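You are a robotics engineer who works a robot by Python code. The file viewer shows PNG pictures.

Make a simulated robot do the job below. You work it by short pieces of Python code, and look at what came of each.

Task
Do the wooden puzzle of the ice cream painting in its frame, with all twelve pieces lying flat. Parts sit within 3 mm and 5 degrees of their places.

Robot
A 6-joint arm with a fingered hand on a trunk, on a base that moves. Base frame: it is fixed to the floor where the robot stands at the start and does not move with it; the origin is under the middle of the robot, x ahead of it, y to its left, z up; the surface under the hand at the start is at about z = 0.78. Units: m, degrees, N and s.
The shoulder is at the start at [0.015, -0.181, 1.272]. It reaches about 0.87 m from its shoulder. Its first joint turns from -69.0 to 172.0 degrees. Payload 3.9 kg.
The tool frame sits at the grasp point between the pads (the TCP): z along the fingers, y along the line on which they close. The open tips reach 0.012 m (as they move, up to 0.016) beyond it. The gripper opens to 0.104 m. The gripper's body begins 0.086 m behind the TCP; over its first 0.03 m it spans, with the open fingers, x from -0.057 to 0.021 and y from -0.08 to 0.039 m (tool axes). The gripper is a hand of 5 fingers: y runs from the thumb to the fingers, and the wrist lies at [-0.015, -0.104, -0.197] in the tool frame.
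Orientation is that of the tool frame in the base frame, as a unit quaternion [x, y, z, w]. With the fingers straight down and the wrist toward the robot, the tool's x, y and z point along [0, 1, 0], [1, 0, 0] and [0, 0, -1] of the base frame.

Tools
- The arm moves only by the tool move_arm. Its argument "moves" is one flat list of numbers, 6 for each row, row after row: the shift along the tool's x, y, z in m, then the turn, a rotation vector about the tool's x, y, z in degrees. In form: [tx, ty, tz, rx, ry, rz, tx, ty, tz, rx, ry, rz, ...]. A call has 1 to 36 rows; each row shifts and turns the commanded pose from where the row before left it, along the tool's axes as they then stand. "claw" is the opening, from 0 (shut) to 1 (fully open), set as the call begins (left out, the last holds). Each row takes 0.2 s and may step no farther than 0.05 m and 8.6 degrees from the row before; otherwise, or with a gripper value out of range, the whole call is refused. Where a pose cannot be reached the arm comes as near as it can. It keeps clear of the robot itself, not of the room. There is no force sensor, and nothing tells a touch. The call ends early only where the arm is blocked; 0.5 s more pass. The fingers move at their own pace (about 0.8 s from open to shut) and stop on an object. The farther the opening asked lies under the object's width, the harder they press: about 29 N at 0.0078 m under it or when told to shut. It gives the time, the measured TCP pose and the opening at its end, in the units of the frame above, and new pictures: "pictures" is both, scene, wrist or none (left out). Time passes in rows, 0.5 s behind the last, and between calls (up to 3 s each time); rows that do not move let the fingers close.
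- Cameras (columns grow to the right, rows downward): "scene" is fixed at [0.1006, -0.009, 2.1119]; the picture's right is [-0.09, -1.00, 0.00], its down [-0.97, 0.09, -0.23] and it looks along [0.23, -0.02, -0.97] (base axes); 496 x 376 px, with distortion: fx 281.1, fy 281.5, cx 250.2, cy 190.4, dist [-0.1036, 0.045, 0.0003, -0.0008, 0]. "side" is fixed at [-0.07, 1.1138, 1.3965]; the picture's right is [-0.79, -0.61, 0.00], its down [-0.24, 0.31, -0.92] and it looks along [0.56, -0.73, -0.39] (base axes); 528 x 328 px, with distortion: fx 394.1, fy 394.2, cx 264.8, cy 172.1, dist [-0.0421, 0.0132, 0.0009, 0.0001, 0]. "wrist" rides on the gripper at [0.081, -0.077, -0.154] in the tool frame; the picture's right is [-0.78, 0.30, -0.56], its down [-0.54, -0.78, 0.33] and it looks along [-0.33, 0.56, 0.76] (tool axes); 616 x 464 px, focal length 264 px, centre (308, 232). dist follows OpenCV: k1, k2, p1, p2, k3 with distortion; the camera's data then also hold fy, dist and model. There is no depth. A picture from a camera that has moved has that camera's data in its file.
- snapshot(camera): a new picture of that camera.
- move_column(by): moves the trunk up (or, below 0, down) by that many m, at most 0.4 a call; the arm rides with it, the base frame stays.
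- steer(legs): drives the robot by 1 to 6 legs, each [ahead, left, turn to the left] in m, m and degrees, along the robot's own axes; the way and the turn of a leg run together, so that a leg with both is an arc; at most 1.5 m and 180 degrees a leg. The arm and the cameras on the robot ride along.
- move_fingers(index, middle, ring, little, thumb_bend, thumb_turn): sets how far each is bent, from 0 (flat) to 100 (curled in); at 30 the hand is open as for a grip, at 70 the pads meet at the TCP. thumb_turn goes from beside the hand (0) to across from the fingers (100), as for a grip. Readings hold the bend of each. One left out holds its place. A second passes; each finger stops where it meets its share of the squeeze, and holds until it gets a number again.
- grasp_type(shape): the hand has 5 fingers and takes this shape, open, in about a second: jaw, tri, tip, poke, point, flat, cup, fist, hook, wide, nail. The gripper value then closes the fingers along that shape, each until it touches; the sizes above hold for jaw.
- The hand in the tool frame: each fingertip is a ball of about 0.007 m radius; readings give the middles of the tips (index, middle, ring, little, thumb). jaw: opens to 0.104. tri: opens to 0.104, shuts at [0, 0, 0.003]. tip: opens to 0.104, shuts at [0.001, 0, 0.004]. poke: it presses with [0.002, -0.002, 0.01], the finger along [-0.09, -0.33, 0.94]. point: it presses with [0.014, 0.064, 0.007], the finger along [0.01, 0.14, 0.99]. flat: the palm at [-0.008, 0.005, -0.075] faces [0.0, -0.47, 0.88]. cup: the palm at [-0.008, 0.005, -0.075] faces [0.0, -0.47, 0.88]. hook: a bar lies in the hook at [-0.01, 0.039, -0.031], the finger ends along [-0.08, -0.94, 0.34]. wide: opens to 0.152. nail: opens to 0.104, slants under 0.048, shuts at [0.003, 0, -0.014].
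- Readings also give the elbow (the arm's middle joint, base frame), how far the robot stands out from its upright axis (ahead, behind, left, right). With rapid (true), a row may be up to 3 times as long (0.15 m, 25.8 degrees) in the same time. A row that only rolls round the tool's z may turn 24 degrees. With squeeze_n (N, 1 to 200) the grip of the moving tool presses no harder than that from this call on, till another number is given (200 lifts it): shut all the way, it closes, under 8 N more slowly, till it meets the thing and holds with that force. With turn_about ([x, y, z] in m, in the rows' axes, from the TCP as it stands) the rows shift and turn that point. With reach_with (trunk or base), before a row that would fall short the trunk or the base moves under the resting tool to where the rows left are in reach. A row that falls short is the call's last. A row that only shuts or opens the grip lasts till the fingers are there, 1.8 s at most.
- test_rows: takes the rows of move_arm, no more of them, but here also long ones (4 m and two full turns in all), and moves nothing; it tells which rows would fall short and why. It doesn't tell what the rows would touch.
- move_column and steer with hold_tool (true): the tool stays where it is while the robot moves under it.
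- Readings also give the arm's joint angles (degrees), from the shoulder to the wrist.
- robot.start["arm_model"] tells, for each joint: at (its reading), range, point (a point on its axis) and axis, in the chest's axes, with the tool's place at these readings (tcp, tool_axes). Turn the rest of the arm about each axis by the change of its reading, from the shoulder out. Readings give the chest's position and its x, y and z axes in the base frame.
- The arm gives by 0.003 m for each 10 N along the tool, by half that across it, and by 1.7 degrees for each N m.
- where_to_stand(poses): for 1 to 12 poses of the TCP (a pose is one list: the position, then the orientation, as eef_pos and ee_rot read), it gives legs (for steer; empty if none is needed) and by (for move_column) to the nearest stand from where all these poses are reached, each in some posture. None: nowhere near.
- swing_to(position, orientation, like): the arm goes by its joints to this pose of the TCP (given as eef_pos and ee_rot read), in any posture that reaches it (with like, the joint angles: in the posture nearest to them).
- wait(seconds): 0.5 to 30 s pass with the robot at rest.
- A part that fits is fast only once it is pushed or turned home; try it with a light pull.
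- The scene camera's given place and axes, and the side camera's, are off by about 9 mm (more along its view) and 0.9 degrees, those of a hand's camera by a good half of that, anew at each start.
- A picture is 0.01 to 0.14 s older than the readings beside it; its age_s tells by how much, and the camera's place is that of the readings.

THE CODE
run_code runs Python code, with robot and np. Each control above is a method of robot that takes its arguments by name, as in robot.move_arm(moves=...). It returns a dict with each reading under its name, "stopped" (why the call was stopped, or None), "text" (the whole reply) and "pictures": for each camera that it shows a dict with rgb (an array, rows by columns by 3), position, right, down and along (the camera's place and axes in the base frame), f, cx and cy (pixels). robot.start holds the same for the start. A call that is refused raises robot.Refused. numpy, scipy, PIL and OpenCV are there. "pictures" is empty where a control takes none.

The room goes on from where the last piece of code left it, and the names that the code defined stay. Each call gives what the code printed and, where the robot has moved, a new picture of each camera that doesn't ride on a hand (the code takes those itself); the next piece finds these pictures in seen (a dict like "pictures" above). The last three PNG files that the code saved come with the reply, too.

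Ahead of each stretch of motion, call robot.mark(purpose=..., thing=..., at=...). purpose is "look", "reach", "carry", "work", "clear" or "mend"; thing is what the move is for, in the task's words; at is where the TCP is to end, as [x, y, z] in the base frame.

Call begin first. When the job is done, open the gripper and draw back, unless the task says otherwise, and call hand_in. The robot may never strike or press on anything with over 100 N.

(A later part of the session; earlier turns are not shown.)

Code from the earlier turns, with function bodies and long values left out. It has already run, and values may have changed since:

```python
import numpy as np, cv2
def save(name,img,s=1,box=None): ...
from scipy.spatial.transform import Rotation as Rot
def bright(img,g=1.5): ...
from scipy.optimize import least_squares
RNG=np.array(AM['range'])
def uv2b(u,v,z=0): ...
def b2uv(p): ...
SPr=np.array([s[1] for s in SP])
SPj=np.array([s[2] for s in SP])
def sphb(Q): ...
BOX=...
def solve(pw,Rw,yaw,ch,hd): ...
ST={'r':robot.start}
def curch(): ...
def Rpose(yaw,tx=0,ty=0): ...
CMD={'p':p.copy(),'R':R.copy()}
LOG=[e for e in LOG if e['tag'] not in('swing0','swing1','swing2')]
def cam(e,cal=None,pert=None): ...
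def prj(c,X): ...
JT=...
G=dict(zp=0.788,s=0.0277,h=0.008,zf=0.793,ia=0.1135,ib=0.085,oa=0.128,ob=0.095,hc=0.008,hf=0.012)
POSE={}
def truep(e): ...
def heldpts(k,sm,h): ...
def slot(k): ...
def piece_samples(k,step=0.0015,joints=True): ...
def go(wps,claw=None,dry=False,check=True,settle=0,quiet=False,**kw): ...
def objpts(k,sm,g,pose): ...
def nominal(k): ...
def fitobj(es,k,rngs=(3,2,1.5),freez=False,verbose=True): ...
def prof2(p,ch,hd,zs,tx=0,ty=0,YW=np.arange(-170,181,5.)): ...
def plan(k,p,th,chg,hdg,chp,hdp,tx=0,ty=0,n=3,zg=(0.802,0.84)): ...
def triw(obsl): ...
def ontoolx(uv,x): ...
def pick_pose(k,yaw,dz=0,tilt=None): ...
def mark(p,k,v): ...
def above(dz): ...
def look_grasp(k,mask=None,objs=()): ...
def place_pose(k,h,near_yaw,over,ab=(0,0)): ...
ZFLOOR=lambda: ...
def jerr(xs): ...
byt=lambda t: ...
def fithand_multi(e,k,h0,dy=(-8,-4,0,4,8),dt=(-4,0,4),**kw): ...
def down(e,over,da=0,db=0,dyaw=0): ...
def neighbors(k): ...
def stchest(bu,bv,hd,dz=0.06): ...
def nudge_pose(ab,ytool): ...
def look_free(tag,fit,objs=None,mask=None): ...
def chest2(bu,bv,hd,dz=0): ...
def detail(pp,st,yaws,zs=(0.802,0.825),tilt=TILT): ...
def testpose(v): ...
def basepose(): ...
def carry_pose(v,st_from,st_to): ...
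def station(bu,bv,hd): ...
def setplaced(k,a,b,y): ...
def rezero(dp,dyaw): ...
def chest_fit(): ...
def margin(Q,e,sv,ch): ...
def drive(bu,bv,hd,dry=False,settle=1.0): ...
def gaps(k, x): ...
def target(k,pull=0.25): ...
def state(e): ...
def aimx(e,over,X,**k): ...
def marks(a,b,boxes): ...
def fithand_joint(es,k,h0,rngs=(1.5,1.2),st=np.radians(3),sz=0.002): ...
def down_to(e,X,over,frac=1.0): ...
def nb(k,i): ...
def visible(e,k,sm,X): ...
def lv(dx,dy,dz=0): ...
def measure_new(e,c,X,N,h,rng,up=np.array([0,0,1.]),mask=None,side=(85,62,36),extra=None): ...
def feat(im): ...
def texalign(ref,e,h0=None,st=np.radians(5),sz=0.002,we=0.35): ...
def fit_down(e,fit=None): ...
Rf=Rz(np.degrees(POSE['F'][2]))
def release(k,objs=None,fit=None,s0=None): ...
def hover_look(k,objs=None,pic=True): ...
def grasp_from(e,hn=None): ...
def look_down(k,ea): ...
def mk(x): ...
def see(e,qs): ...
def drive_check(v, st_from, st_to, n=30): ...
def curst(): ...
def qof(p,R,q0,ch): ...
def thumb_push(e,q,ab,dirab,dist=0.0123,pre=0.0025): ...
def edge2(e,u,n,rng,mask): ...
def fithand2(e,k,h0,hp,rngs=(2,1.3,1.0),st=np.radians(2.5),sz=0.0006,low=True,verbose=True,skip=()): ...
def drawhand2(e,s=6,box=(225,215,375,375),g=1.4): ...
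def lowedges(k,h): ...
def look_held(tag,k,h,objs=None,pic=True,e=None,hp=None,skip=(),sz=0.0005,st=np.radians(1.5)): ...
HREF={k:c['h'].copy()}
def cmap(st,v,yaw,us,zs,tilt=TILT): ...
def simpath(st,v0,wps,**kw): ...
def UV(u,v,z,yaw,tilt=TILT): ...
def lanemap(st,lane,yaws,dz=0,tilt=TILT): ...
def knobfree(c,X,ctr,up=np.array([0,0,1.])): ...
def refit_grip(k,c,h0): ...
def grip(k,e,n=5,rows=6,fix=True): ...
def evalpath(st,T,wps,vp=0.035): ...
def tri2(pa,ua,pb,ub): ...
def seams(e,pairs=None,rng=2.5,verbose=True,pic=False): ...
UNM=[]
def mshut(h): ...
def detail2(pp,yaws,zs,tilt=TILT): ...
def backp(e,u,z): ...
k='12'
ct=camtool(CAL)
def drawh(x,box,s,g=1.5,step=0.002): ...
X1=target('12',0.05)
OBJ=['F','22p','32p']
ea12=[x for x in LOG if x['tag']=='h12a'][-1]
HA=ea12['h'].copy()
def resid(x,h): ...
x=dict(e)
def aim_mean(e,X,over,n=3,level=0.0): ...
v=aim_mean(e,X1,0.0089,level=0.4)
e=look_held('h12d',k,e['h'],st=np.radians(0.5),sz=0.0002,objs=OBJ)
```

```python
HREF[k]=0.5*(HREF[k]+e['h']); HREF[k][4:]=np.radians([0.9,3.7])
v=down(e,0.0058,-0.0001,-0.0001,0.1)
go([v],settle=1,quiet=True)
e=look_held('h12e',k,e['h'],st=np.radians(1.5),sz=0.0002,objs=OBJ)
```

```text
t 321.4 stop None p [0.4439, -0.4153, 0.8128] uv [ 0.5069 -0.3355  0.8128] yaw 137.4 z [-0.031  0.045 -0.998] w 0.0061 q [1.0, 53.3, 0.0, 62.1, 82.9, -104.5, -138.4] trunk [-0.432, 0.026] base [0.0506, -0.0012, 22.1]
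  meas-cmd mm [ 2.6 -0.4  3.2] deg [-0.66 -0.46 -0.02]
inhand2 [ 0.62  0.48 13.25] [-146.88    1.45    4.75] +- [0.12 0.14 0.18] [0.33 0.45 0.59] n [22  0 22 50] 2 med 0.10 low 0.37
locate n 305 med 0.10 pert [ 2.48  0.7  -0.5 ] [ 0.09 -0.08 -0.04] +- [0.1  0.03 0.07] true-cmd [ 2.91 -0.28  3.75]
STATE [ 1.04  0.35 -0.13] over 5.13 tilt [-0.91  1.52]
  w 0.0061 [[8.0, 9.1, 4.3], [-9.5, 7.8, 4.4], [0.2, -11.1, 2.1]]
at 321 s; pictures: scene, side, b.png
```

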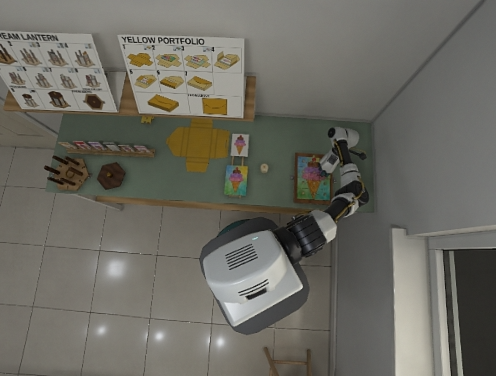

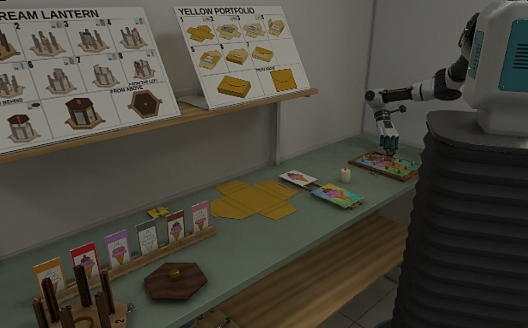

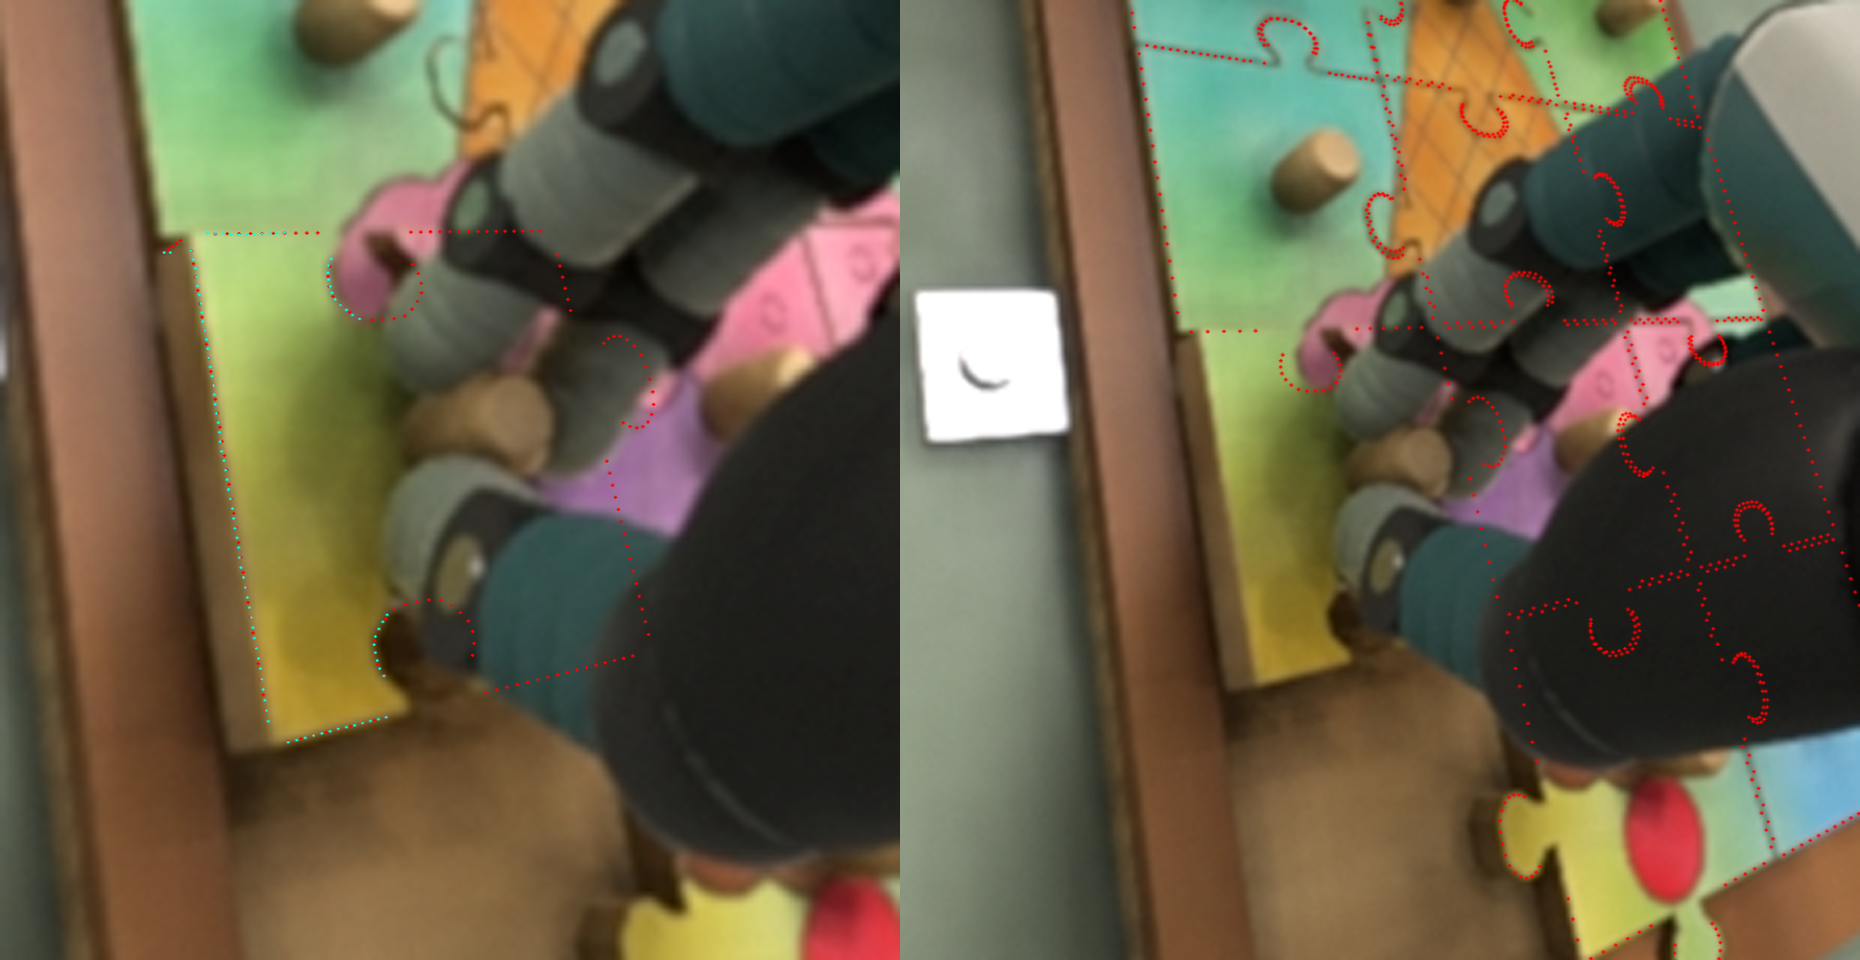

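```python
v=down(e,0.0000,-0.0008,0.0001,0.1)
go([v],settle=1,vp=0.004,quiet=True)
e=look_held('h12f',k,e['h'],st=np.radians(1.5),sz=0.0003,objs=OBJ)
print(fit_down(e,['22p','01p']))
```

```text
t 322.5 stop None p [0.4427, -0.4144, 0.8098] uv [ 0.5056 -0.3348  0.8098] yaw 137.5 z [-0.031  0.045 -0.998] w 0.0061 q [1.6, 52.6, 0.0, 61.0, 81.9, -104.5, -139.2] trunk [-0.432, 0.026] base [0.0506, -0.0012, 22.1]
  meas-cmd mm [2.2 0.3 5.3] deg [-0.66 -0.46 -0.02]
inhand2 [ 0.74  0.65 13.11] [-146.54    1.68    3.72] +- [0.22 0.21 0.29] [0.5  0.62 1.01] n [21  0  1 50] 5 med 0.06 low 0.24
locate n 300 med 0.10 pert [ 0.39  0.14 -0.61] [ 0.09 -0.03 -0.01] +- [0.1  0.03 0.07] true-cmd [ 2.77 -0.38  4.09]
STATE [-0.25  0.4   0.23] over 0.49 tilt [0.15 1.06]
  w 0.0061 [[8.0, 9.1, 4.3], [-9.5, 7.8, 4.4], [0.2, -11.1, 2.1]]
12p [-0.14  1.08  0.12] dz -0.00 +- [0.06 0.03 0.11 0.  ] n 71 med 0.07
22p [ 0.29  0.26 -0.11] dz -0.00 +- [9.85 1.7  0.13 0.  ] n 50 med 0.05
01p [-0.11  0.4  -0.05] dz -0.00 +- [0.03 0.06 0.08 0.  ] n 94 med 0.10
{'12p': array([-0.14226995,  1.07562624,  0.11537902]), '22p': array([ 0.29456413,  0.26320678, -0.11205835]), '01p': array([-0.11401387,  0.40110383, -0.05310391])}
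at 323 s; pictures: scene, side, b.png
```

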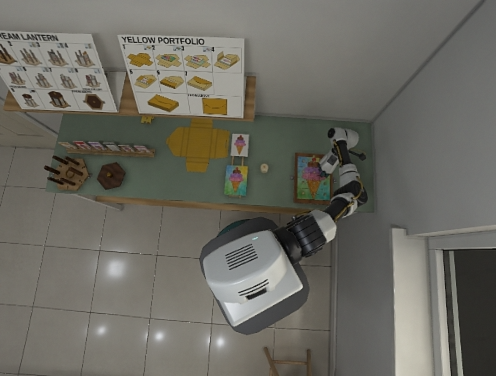

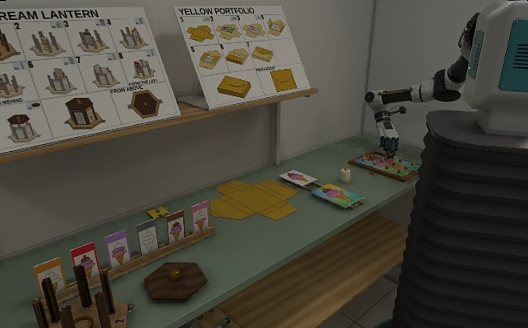

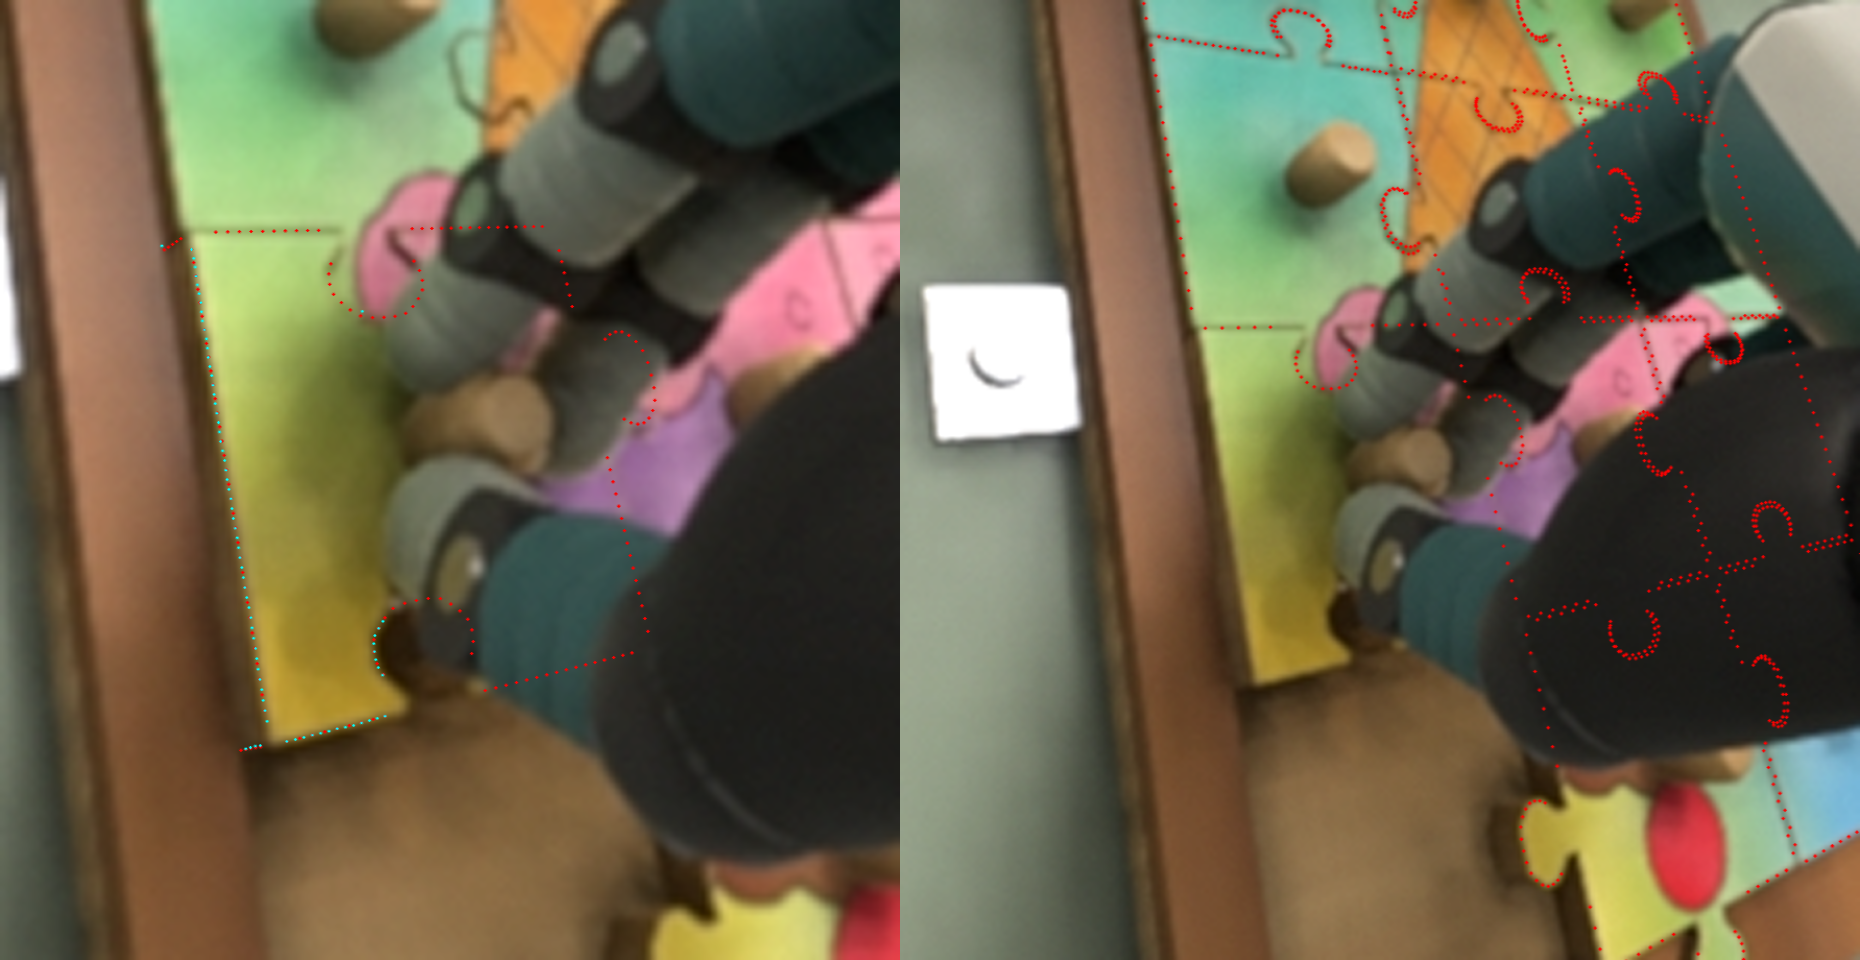

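```python
e=release('12',objs=['F','32p','22p'],fit=['22p','01p','11p'],s0=np.array([0.1,0.4,0.1]))
seams(e); e12=e
```

```text
locate n 299 med 0.09 pert [ 0.35  0.09 -0.63] [ 0.09 -0.03 -0.  ] +- [0.1  0.03 0.07] true-cmd [ 2.71 -0.51  4.21]
12p [ 0.23 -0.2  -0.92] dz 0.00 +- [0.07 0.03 0.12 0.  ] n 62 med 0.04
22p [ 0.29  0.27 -0.15] dz -0.00 +- [9.85 1.71 0.13 0.  ] n 50 med 0.05
01p [-0.11  0.42 -0.07] dz 0.00 +- [0.03 0.06 0.09 0.  ] n 88 med 0.11
11p [-0.3  -0.25  0.2 ] dz 0.00 +- [10.   10.   17.19  0.  ] n 0 med nan
seam 10 20 a t+18: -0.00 (dark 0.24, n13)
seam 10 11 b t-20: -0.00 (dark 0.26, n9)
seam 11 12 b t+10: -0.20 (dark 0.33, n17)
seam 21 31 a t+16: -0.11 (dark 0.16, n17)
seam 21 22 b t-11: 0.28 (dark 0.19, n16)
seam 31 32 b t-11: -0.00 (dark 0.12, n16) t+19: 0.23 (dark 0.18, n11)
seam 00 01 b t+20: 0.63 (dark 0.26, n10)
seam 22 32 a t-19: 0.59 (dark 0.19, n11) t+14: 0.62 (dark 0.17, n22)
seam 12 22 a t+18: 0.14 (dark 0.26, n14)
at 324 s; pictures: scene, side, b.png
```

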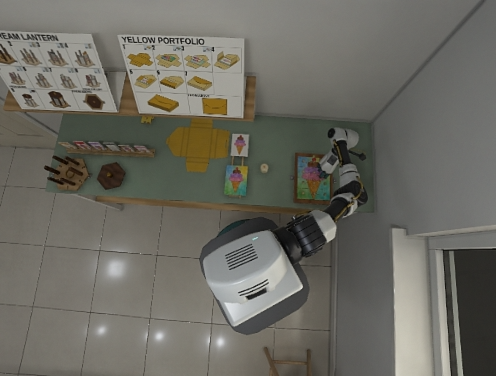

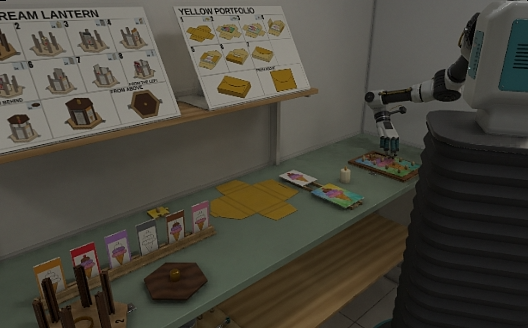

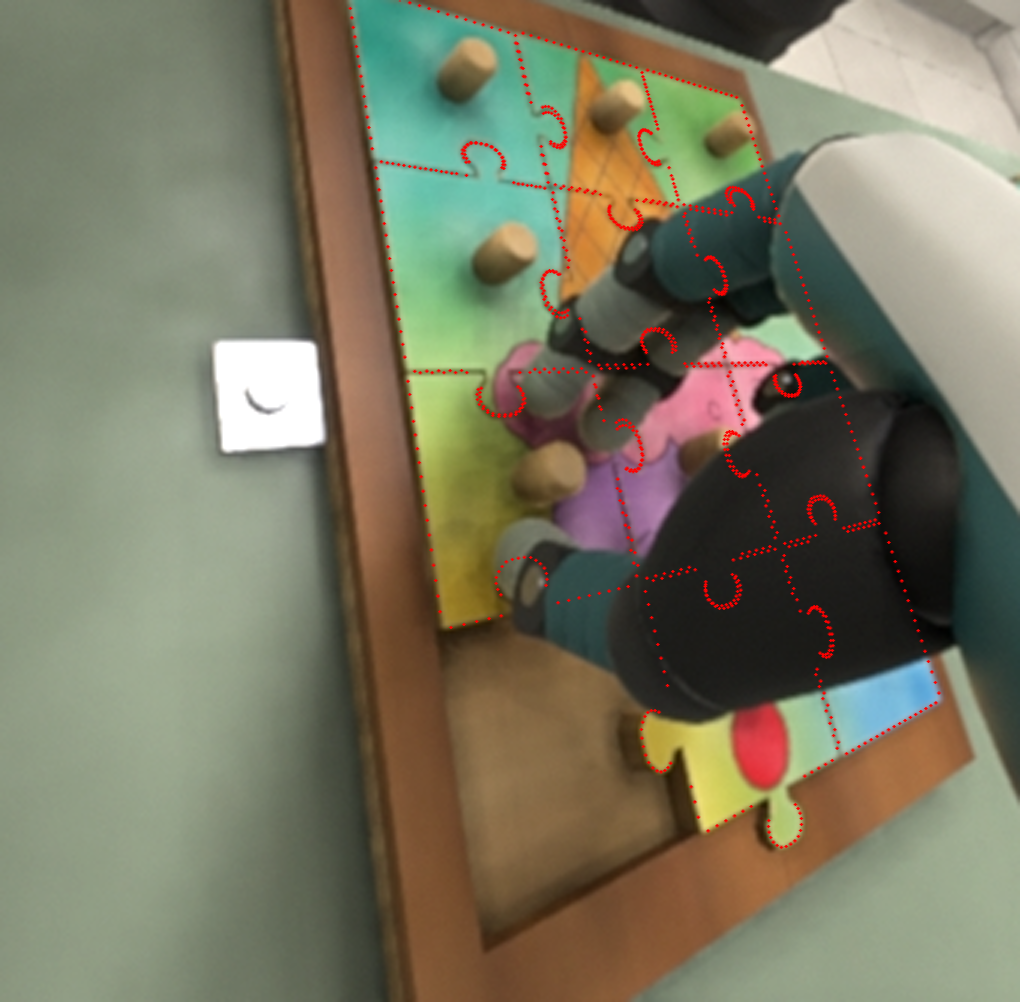

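```python
for kk,b in BOX.items(): print(kk,b)
print(POSE['02'],b2uv(np.r_[POSE['02'][:2],0]),JT['02'])
```

```text
backwall ([0.801, -2, 0], [2, 3, 3])
rightwall ([-2, -2, 0], [2, -0.59, 3])
sill ([-1, -1, 1.0], [0.235, -0.53, 1.08])
casing ([-1, -1, 1.0], [0.235, -0.572, 2])
shelf ([0.598, 0.02, 1.098], [0.81, 1.4, 1.5])
bracket ([0.63, 0.02, 1.06], [0.81, 0.07, 1.1])
post ([0.775, 0.02, 0.78], [0.81, 0.07, 1.1])
cards ([0.55, 0.543, 0.78], [0.572, 1.005, 0.888])
rack ([0.535, 0.53, 0.78], [0.585, 1.02, 0.803])
candle ([0.488, -0.052, 0.78], [0.526, -0.014, 0.83])
lantern ([0.35, 0.86, 0.78], [0.52, 1.04, 0.91])
lid ([0.41, 0.71, 0.78], [0.45, 0.75, 0.83])
easel ([0.36, 0.04, 0.78], [0.69, 0.16, 0.8])
flame ([0.503, -0.037, 0.78], [0.511, -0.028, 0.845])
backL ([0.792, 0.3, 0], [2, 3, 3])
[0.84156993 0.47062527 1.35738773] [0.75129903 0.60438222 0.        ] (0, -1, 1, 0)
at 324 s; pictures: none, as the robot has not moved
```

```python
print(len(SPr)); 
for i in np.where(SPj>=6)[0]: print(i,SPj[i],SPr[i], end=' | ')
BOX['backL']=([0.80,0.3,0],[2,3,3])
p02=b2uv(np.r_[POSE['02'][:2],0])
for st in [(0.06,0.60,20),(0.06,0.66,20),(0.06,0.72,20),(0.06,0.80,20),(0.06,0.54,20),(0.06,0.62,35),(0.06,0.70,35)]:
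    print(st); detail(p02,st,[-70,-60,-50,-40,-30])
```

```text
52
21 6 0.04 | 22 6 0.024 | 23 6 0.024 | 24 6 0.024 | 25 6 0.024 | 26 6 0.024 | 27 6 0.024 | 28 6 0.024 | 29 6 0.024 | 30 6 0.02 | 31 6 0.02 | 32 6 0.02 | 33 6 0.011 | 34 6 0.011 | 35 6 0.011 | 36 6 0.011 | 37 6 0.011 | 38 6 0.011 | 39 6 0.011 | 40 6 0.011 | 41 6 0.011 | 42 6 0.011 | 43 6 0.011 | 44 6 0.011 | 45 6 0.011 | 46 6 0.011 | 47 6 0.011 | 48 6 0.011 | 49 6 0.022 | 50 6 0.012 | 51 6 0.012 | (0.06, 0.6, 20)
   -70 [ 54.  -1.   0.  13. -40. -72. 104.] sv 0.009  | z0.802 UNREACH backwall -0.104 shelf -0.138 backL -0.105 | z0.825 UNREACH backwall 0.012 shelf -0.002 backL 0.011
   -60 [ 53.  -0.   0.  10. -43. -64. 100.] sv 0.009  | z0.802 UNREACH backwall 0.021 shelf 0.032 cards 0.039 backL 0.020 | z0.825 UNREACH backwall 0.015 shelf 0.012 backL 0.014
   -50 [ 46.   1.   0.  22. -43. -61.  89.] sv 0.031  | z0.802 UNREACH backwall -0.022 shelf 0.008 backL -0.023 | z0.825 backwall 0.005 shelf 0.020 backL 0.004 self 0.047
   -40 [ 40.   1.   0.  34. -39. -59.  75.] sv 0.051  | z0.802 backwall 0.003 shelf 0.043 cards 0.025 backL 0.002 self 0.037 | z0.825 backwall 0.003 shelf 0.020 cards 0.049 backL 0.002 self 0.027
   -30 [ 36.   2.   0.  42. -34. -55.  63.] sv 0.063  | z0.802 backwall 0.001 shelf 0.044 cards 0.026 backL -0.000 self 0.023 | z0.825 backwall 0.001 shelf 0.021 cards 0.050 backL -0.000 self 0.018
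(0.06, 0.66, 20)
   -70 [ 58.   4.   0.   8. -43. -62. 109.] sv 0.008  | z0.802 UNREACH backwall -0.061 shelf -0.055 backL -0.062 | z0.825 UNREACH backwall -0.024 shelf -0.025 backL -0.025
   -60 [ 44.   5.   0.  27. -39. -66.  91.] sv 0.038  | z0.802 backwall 0.009 shelf 0.043 cards 0.037 backL 0.008 | z0.825 backwall 0.009 shelf 0.020 backL 0.008 self 0.048
   -50 [ 37.   6.   0.  38. -36. -64.  80.] sv 0.057  | z0.802 backwall 0.005 shelf 0.043 cards 0.033 backL 0.004 self 0.039 | z0.825 backwall 0.005 shelf 0.020 backL 0.004 self 0.033
   -40 [ 33.   7.   0.  46. -32. -60.  69.] sv 0.069  | z0.802 backwall 0.003 shelf 0.043 cards 0.030 backL 0.002 self 0.029 | z0.825 backwall 0.003 shelf 0.020 backL 0.002 self 0.027
   -30 [ 30.   8.   0.  51. -26. -57.  57.] sv 0.077  | z0.802 backwall 0.001 shelf 0.044 cards 0.031 backL -0.000 self 0.027 | z0.825 backwall 0.001 shelf 0.021 backL -0.000 self 0.026
(0.06, 0.72, 20)
   -70 [ 43.   9.   0.  27. -35. -70.  96.] sv 0.037  | z0.802 UNREACH backwall -0.005 shelf 0.042 backL -0.006 | z0.825 backwall -0.004 shelf 0.020 backL -0.005
   -60 [ 37.  10.   0.  38. -32. -68.  85.] sv 0.057  | z0.802 backwall 0.009 shelf 0.043 cards 0.043 backL 0.008 | z0.825 backwall 0.009 shelf 0.020 backL 0.008 self 0.047
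   -50 [ 32.  11.   0.  47. -29. -65.  75.] sv 0.070  | z0.802 backwall 0.005 shelf 0.043 cards 0.037 backL 0.004 self 0.043 | z0.825 backwall 0.005 shelf 0.020 backL 0.004 self 0.042
   -40 [ 28.  12.   0.  53. -25. -61.  64.] sv 0.079  | z0.802 backwall 0.003 shelf 0.044 cards 0.034 backL 0.002 self 0.042 | z0.825 backwall 0.003 shelf 0.021 backL 0.002 self 0.043
   -30 [ 25.  14.   0.  57. -18. -57.  53.] sv 0.084  | z0.802 backwall 0.001 shelf 0.044 cards 0.034 backL -0.000 self 0.046 | z0.825 backwall 0.001 shelf 0.021 backL -0.000 self 0.047
(0.06, 0.8, 20)
   -70 [ 36.  16.   0.  37. -27. -70.  89.] sv 0.052  | z0.802 backwall -0.004 shelf 0.043 backL -0.005 | z0.825 backwall -0.004 shelf 0.020 backL -0.005
   -60 [ 30.  18.   0.  46. -24. -67.  80.] sv 0.067  | z0.802 backwall 0.009 shelf 0.043 cards 0.047 backL 0.008 | z0.825 backwall 0.009 shelf 0.020 backL 0.008
   -50 [ 26.  19.   0.  53. -20. -63.  70.] sv 0.078  | z0.802 backwall 0.005 shelf 0.043 cards 0.041 backL 0.004 | z0.825 backwall 0.005 shelf 0.020 backL 0.004
   -40 [ 22.  21.   0.  58. -15. -59.  61.] sv 0.086  | z0.802 backwall 0.003 shelf 0.044 cards 0.037 backL 0.002 | z0.825 backwall 0.003 shelf 0.021 backL 0.002
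   -30 [ 20.  23.   0.  61.  -8. -55.  50.] sv 0.089  | z0.802 backwall 0.001 shelf 0.045 cards 0.037 backL -0.000 | z0.825 backwall 0.001 shelf 0.022 backL -0.000
(0.06, 0.54, 20)
   -70 [ 51.  -6.   0.  33. -37. -80. 100.] sv 0.009  | z0.802 UNREACH backwall -0.002 shelf -0.099 backL -0.003 | z0.825 UNREACH backwall 0.021 shelf -0.077 backL 0.020
   -60 [ 67.  -4.   0.   8. -48. -55. 113.] sv 0.008  | z0.802 UNREACH backwall 0.043 shelf -0.009 backL 0.042 self 0.034 | z0.825 UNREACH backwall -0.070 shelf -0.128 backL -0.071
   -50 [ 59.  -4.   0.   8. -50. -56. 101.] sv 0.010  | z0.802 UNREACH backwall -0.087 shelf -0.114 backL -0.088 | z0.825 UNREACH backwall -0.022 shelf -0.038 backL -0.023
   -40 [ 55.  -3.   0.   8. -49. -51.  91.] sv 0.010  | z0.802 UNREACH backwall 0.013 shelf 0.035 cards 0.026 backL 0.012 self 0.048 | z0.825 UNREACH backwall -0.011 shelf 0.002 backL -0.012
   -30 [ 45.  -2.   0.  25. -42. -51.  73.] sv 0.037  | z0.802 UNREACH backwall -0.008 shelf 0.032 cards 0.031 backL -0.009 | z0.825 backwall 0.001 shelf 0.020 cards 0.045 backL -0.000 self 0.034
(0.06, 0.62, 35)
   -70 [ 36.  15.   0.  37. -27. -81. 101.] sv 0.051  | z0.802 backwall -0.004 shelf 0.043 cards 0.049 backL -0.005 | z0.825 backwall -0.004 shelf 0.020 backL -0.005
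   -60 [ 30.  16.   0.  47. -26. -78.  92.] sv 0.067  | z0.802 backwall 0.009 shelf 0.043 cards 0.039 backL 0.008 | z0.825 backwall 0.009 shelf 0.020 backL 0.008
   -50 [ 26.  17.   0.  54. -24. -74.  84.] sv 0.079  | z0.802 backwall 0.005 shelf 0.043 cards 0.032 backL 0.004 | z0.825 backwall 0.005 shelf 0.020 backL 0.004
   -40 [ 21.  18.   0.  60. -21. -70.  75.] sv 0.087  | z0.802 backwall 0.003 shelf 0.043 cards 0.027 backL 0.002 | z0.825 backwall 0.003 shelf 0.020 cards 0.049 backL 0.002
   -30 [ 18.  20.   0.  65. -17. -65.  66.] sv 0.093  | z0.802 backwall 0.001 shelf 0.043 cards 0.026 backL -0.000 | z0.825 backwall 0.001 shelf 0.021 cards 0.048 backL -0.000
(0.06, 0.7, 35)
   -70 [ 25.  23.   0.  51. -19. -83.  97.] sv 0.069  | z0.802 backwall -0.004 shelf 0.043 backL -0.005 | z0.825 backwall -0.004 shelf 0.020 backL -0.005
   -60 [ 20.  24.   0.  58. -17. -79.  90.] sv 0.079  | z0.802 backwall 0.009 shelf 0.043 cards 0.041 backL 0.008 | z0.825 backwall 0.009 shelf 0.020 backL 0.008
   -50 [ 16.  25.   0.  64. -15. -74.  82.] sv 0.088  | z0.802 backwall 0.005 shelf 0.043 cards 0.033 backL 0.004 | z0.825 backwall 0.005 shelf 0.020 backL 0.004
   -40 [ 12.  27.   0.  69. -11. -69.  75.] sv 0.093  | z0.802 backwall 0.003 shelf 0.043 cards 0.028 backL 0.002 | z0.825 backwall 0.003 shelf 0.020 cards 0.049 backL 0.002
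   -30 [  8.  30.   0.  72.  -7. -64.  67.] sv 0.097  | z0.802 backwall 0.001 shelf 0.044 cards 0.026 backL -0.000 | z0.825 backwall 0.001 shelf 0.021 cards 0.047 backL -0.000
at 324 s; pictures: none, as the robot has not moved
```

```python
q=np.array(ST['r']['joint angles']); Sc=sphb(q[None])[0]; ch=curch(); W=Sc@ch[1].T+ch[0]
Rt=Rot.from_quat(ST['r']['ee_rot']).as_matrix(); T=(W-np.array(ST['r']['eef_pos']))@Rt
for i in np.where(SPj>=6)[0]: print(i,(T[i]*1e3).round(0),SPr[i])
print([x['tag'] for x in LOG])
a12=[x for x in LOG if x['tag']=='a12'][-1]
save('b.png',cv2.resize(bright(a12['im'].clip(0,255).astype(np.uint8),1.2),None,fx=2.5,fy=2.5,interpolation=cv2.INTER_CUBIC))
```

```text
21 [ -16.  -63. -147.] 0.04
22 [ -34.  -38. -127.] 0.024
23 [ -34.  -18. -112.] 0.024
24 [-34.   2. -97.] 0.024
25 [-34.  22. -82.] 0.024
26 [  -1.  -38. -127.] 0.024
27 [  -1.  -18. -112.] 0.024
28 [ -1.   2. -97.] 0.024
29 [ -1.  22. -82.] 0.024
30 [  -1.  -43. -102.] 0.02
31 [ -1. -40. -82.] 0.02
32 [ -1. -38. -62.] 0.02
33 [ -1. -33. -47.] 0.011
34 [ -1. -29. -31.] 0.011
35 [ -1. -24. -16.] 0.011
36 [ -1. -20.  -0.] 0.011
37 [-29.  42. -57.] 0.011
38 [-29.  37. -38.] 0.011
39 [-29.  31. -19.] 0.011
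40 [-29.  26.   0.] 0.011
41 [-12.  42. -57.] 0.011
42 [-12.  37. -38.] 0.011
43 [-12.  31. -19.] 0.011
44 [-12.  26.   0.] 0.011
45 [  5.  42. -57.] 0.011
46 [  5.  37. -38.] 0.011
47 [  5.  31. -19.] 0.011
48 [ 5. 26. -0.] 0.011
49 [  83.  -80. -165.] 0.022
50 [  58.  -76. -160.] 0.012
51 [  28.  -68. -154.] 0.012
['start', 'held', 'tri', 'swing', 'h10', 'g10', 'c10', 'p10a', 'p10b', 'p10c', 'p10d', 'p10e0', 'p10e1', 'p10f', 'p10g', 'p10h', 'o10', 'g01', 'c01', 'p01a', 'p01b', 'p01c', 'p01d', 'p01e', 'p01f', 'p01g0', 'p01g1', 'p01g2', 'p01h', 'p01i', 'o01', 'n10', 't1', 'L1', 'L1b', 'h11', 'g11', 'c11', 'c11b', 't11', 'p11a', 'p11b', 'p11c', 'p11d', 'o11', 'n11', 'g21', 'c21', 'h21a', 'h21b', 'h21c', 'h21d', 'h21e', 'h21f', 'h21g', 'h21h', 'h21i', 'o21', 'a31', 'g31', 'c31', 'h31a', 'h31b', 'h31c', 'h31d', 'h31e', 'h31f', 'o31', 'a20', 'a20', 'g20', 'c20', 'h20a', 'h20b', 'h20c', 'h20d', 'h20e', 'h20f', 'o20', 'n20', 'a30', 'g30', 'c30', 'h30a', 'h30b', 'h30c', 'h30d', 'h30e', 'o30', 't00', 'a00', 'g00', 'c00', 'h00t', 'h00a', 'h00b', 'h00c', 'h00d', 'h00e', 'h00f', 'o00', 'v8', 'a22', 'g22', 'c22', 'h22t', 'h22a', 'h22b', 'h22c', 'h22d', 'h22e', 'h22f', 'h22g', 'h22h', 'o22', 'a32', 'g32', 'c32', 'h32a', 'h32b', 'h32c', 'h32d', 'h32e', 'h32f', 'h32g', 'h32h', 'h32i', 'h32j', 'h32k', 'o32', 'a12', 'g12', 'c12', 'h12a', 'h12b', 'h12c', 'h12d', 'h12e', 'h12f', 'o12']
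at 324 s; pictures: b.png
```

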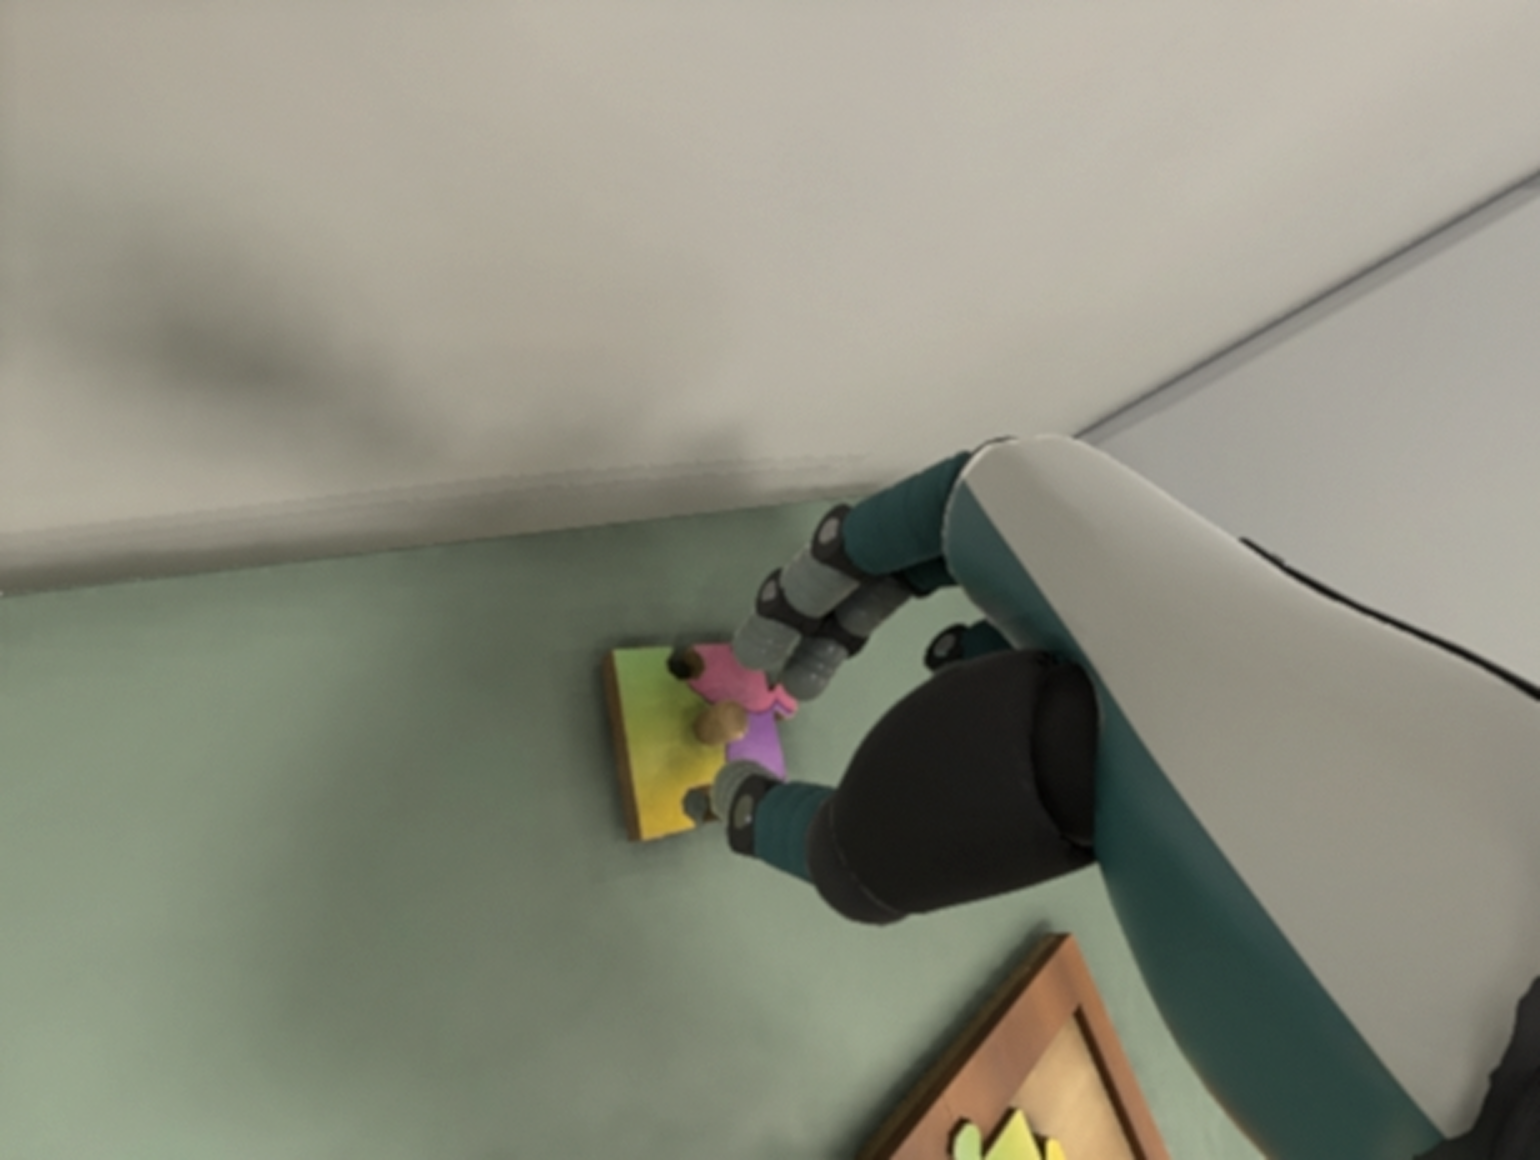

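```python
def bp_world(e,u,z):
    c_=cam(e); out=[]
    for uu in u:
        x0=e['p'][:2]
        out.append(np.r_[least_squares(lambda xy:prj(c_,np.array([[xy[0],xy[1],z]]))[0]-uu,x0,x_scale=1e-3).x,z])
    return np.array(out)
print(b2uv(bp_world(a12,np.array([[100,585],[450,543],[800,503]])/2.5-0.3,0.7805)).round(4))
ims=[]
for t in ('t00','a00','g00','a30'):
    x=[y for y in LOG if y['tag']==t][-1]
    im=cv2.resize(bright(x['im'].clip(0,255).astype(np.uint8),1.4),None,fx=1.5,fy=1.5,interpolation=cv2.INTER_CUBIC)
    X=np.array([uv2b(0.80,v,0.7805) for v in np.arange(0.3,1.0,0.01)]); X=np.vstack([X,objpts('02',piece_samples('02',0.004),G,POSE['02'])[0]])
    c_=cam(x); ok=((X-c_[0])@c_[1])[:,2]>0.03
    for p in prj(c_,X[ok]):
        if np.abs(p).max()<2000: cv2.circle(im,(int((p[0]+.5)*1.5),int((p[1]+.5)*1.5)),1,(255,0,0),-1)
    ims.append(im); print(t,b2uv(x['p']).round(3),x['cmd']['v'][3:].round(0),x['base'])
save('b.png',np.vstack([np.hstack(ims[:2]),np.hstack(ims[2:])]))
```

```text
[[ 0.8053 -0.1255  0.7805]
 [ 0.8058 -0.1948  0.7805]
 [ 0.8059 -0.3353  0.7805]]
t00 [0.445 0.578 0.883] [-24.  -2.  -1.] [0.1568, 0.767, 16.0]
a00 [0.661 0.75  0.821] [22. -2. -1.] [0.1568, 0.7669, 16.0]
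g00 [0.662 0.751 0.801] [22. -2. -1.] [0.1568, 0.7669, 16.0]
a30 [ 0.598 -0.509  0.828] [-100.   -2.   -1.] [0.0426, -0.0359, 10.5]
at 324 s; pictures: b.png
```

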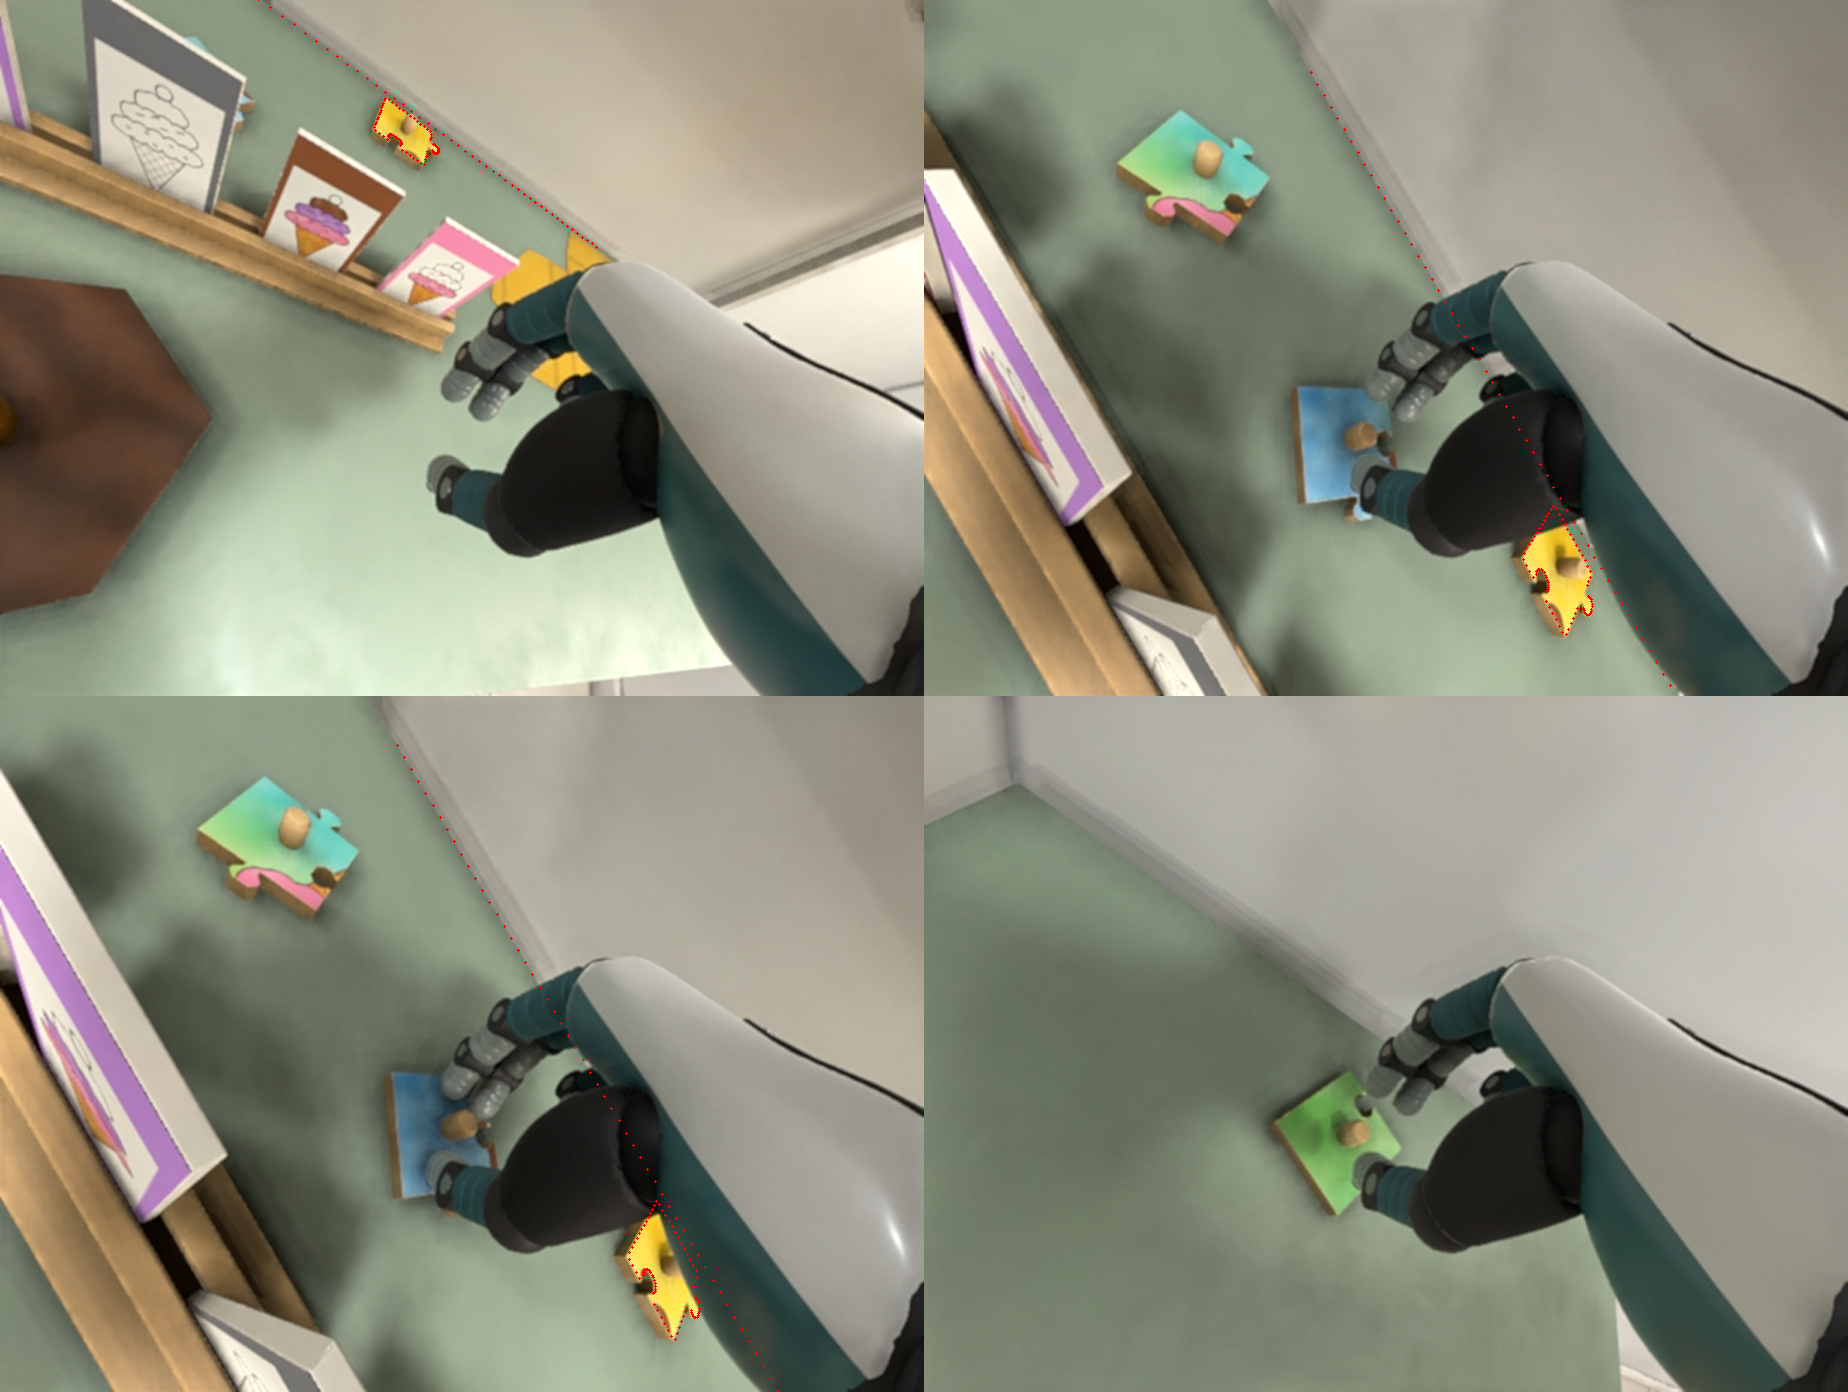

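```python
def lean(yaw,L):
    ph=np.radians(-9.4-yaw); return (-L*np.cos(ph),L*np.sin(ph))
BOX['backL']=([0.799,0.3,0],[2,3,3])
print(RNG)
import itertools
s02=slot('02')
for yg in (-65,-55,-45):
    tl=lean(yg,7); yp=yg-87.2; out=[]
    for bu,bv,hd in itertools.product((0.0,0.03,0.06),np.arange(-0.22,0.13,0.04),np.arange(-50,51,10)):
        ch=chest2(bu,bv,hd)
        for ypp in (yp,yp+360):
            Q,er,sv=solve(np.array([np.r_[s02[:2],z] for z in (0.806,0.84)]),np.array([Rpose(ypp,*tl)]*2),np.array([ypp]*2),ch,hd)
            out.append((round(float(margin(Q,er,sv,ch).min()),2),bu,round(bv,2),int(hd),round(ypp),Q[0].round(0).tolist(),round(float(sv.min()),3)))
    out.sort(reverse=True); print(yg,np.round(tl,1))
    for o in out[:6]: print('  ',o)
```

```text
[[ -66.  170.]
 [ -23.  147.]
 [   0.    0.]
 [   2.  144.]
 [-164.  164.]
 [-115.  115.]
 [-172.  172.]]
-65 [-4.   5.8]
   (0.99, 0.03, np.float64(-0.14), 50, 208, [-22.0, 55.0, 0.0, 84.0, 64.0, -105.0, -162.0], 0.037)
   (0.94, 0.03, np.float64(0.1), 30, -152, [3.0, 48.0, 0.0, 50.0, 30.0, -101.0, 156.0], 0.036)
   (0.87, 0.06, np.float64(0.1), 10, -152, [32.0, 27.0, 0.0, 33.0, -6.0, -99.0, 144.0], 0.034)
   (0.69, 0.06, np.float64(-0.14), 50, 208, [-29.0, 58.0, 0.0, 92.0, 69.0, -102.0, -156.0], 0.029)
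   (0.64, 0.06, np.float64(-0.02), 0, -152, [43.0, 6.0, 0.0, 25.0, -21.0, -101.0, 151.0], 0.029)
   (0.64, 0.06, np.float64(-0.18), 50, 208, [-20.0, 51.0, 0.0, 91.0, 62.0, -110.0, -155.0], 0.042)
-55 [-4.9  5. ]
   (1.19, 0.03, np.float64(0.1), 30, -142, [-3.0, 48.0, 0.0, 57.0, 28.0, -100.0, 151.0], 0.042)
   (1.1, 0.06, np.float64(0.02), 0, -142, [38.0, 9.0, 0.0, 32.0, -25.0, -98.0, 139.0], 0.041)
   (1.08, 0.03, np.float64(0.1), 20, -142, [19.0, 36.0, 0.0, 43.0, 4.0, -99.0, 140.0], 0.041)
   (1.03, 0.06, np.float64(0.1), 10, -142, [26.0, 27.0, 0.0, 43.0, -8.0, -99.0, 136.0], 0.048)
   (0.92, 0.0, np.float64(0.06), 30, -142, [10.0, 42.0, 0.0, 47.0, 18.0, -101.0, 147.0], 0.039)
   (0.88, 0.03, np.float64(0.02), 10, -142, [35.0, 19.0, 0.0, 34.0, -15.0, -100.0, 141.0], 0.04)
-45 [-5.7  4.1]
   (1.56, 0.06, np.float64(0.06), 0, -132, [33.0, 13.0, 0.0, 38.0, -26.0, -94.0, 128.0], 0.051)
   (1.46, 0.03, np.float64(0.06), 10, -132, [30.0, 22.0, 0.0, 40.0, -16.0, -96.0, 130.0], 0.048)
   (1.38, 0.06, np.float64(0.02), 0, -132, [33.0, 9.0, 0.0, 41.0, -29.0, -97.0, 130.0], 0.056)
   (1.31, 0.03, np.float64(0.1), 20, -132, [13.0, 36.0, 0.0, 51.0, 3.0, -98.0, 134.0], 0.052)
   (1.3, 0.06, np.float64(0.1), 10, -132, [21.0, 27.0, 0.0, 50.0, -11.0, -98.0, 129.0], 0.06)
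   (1.27, 0.03, np.float64(0.1), 30, -132, [-8.0, 48.0, 0.0, 63.0, 26.0, -98.0, 147.0], 0.044)
at 324 s; pictures: none, as the robot has not moved
```

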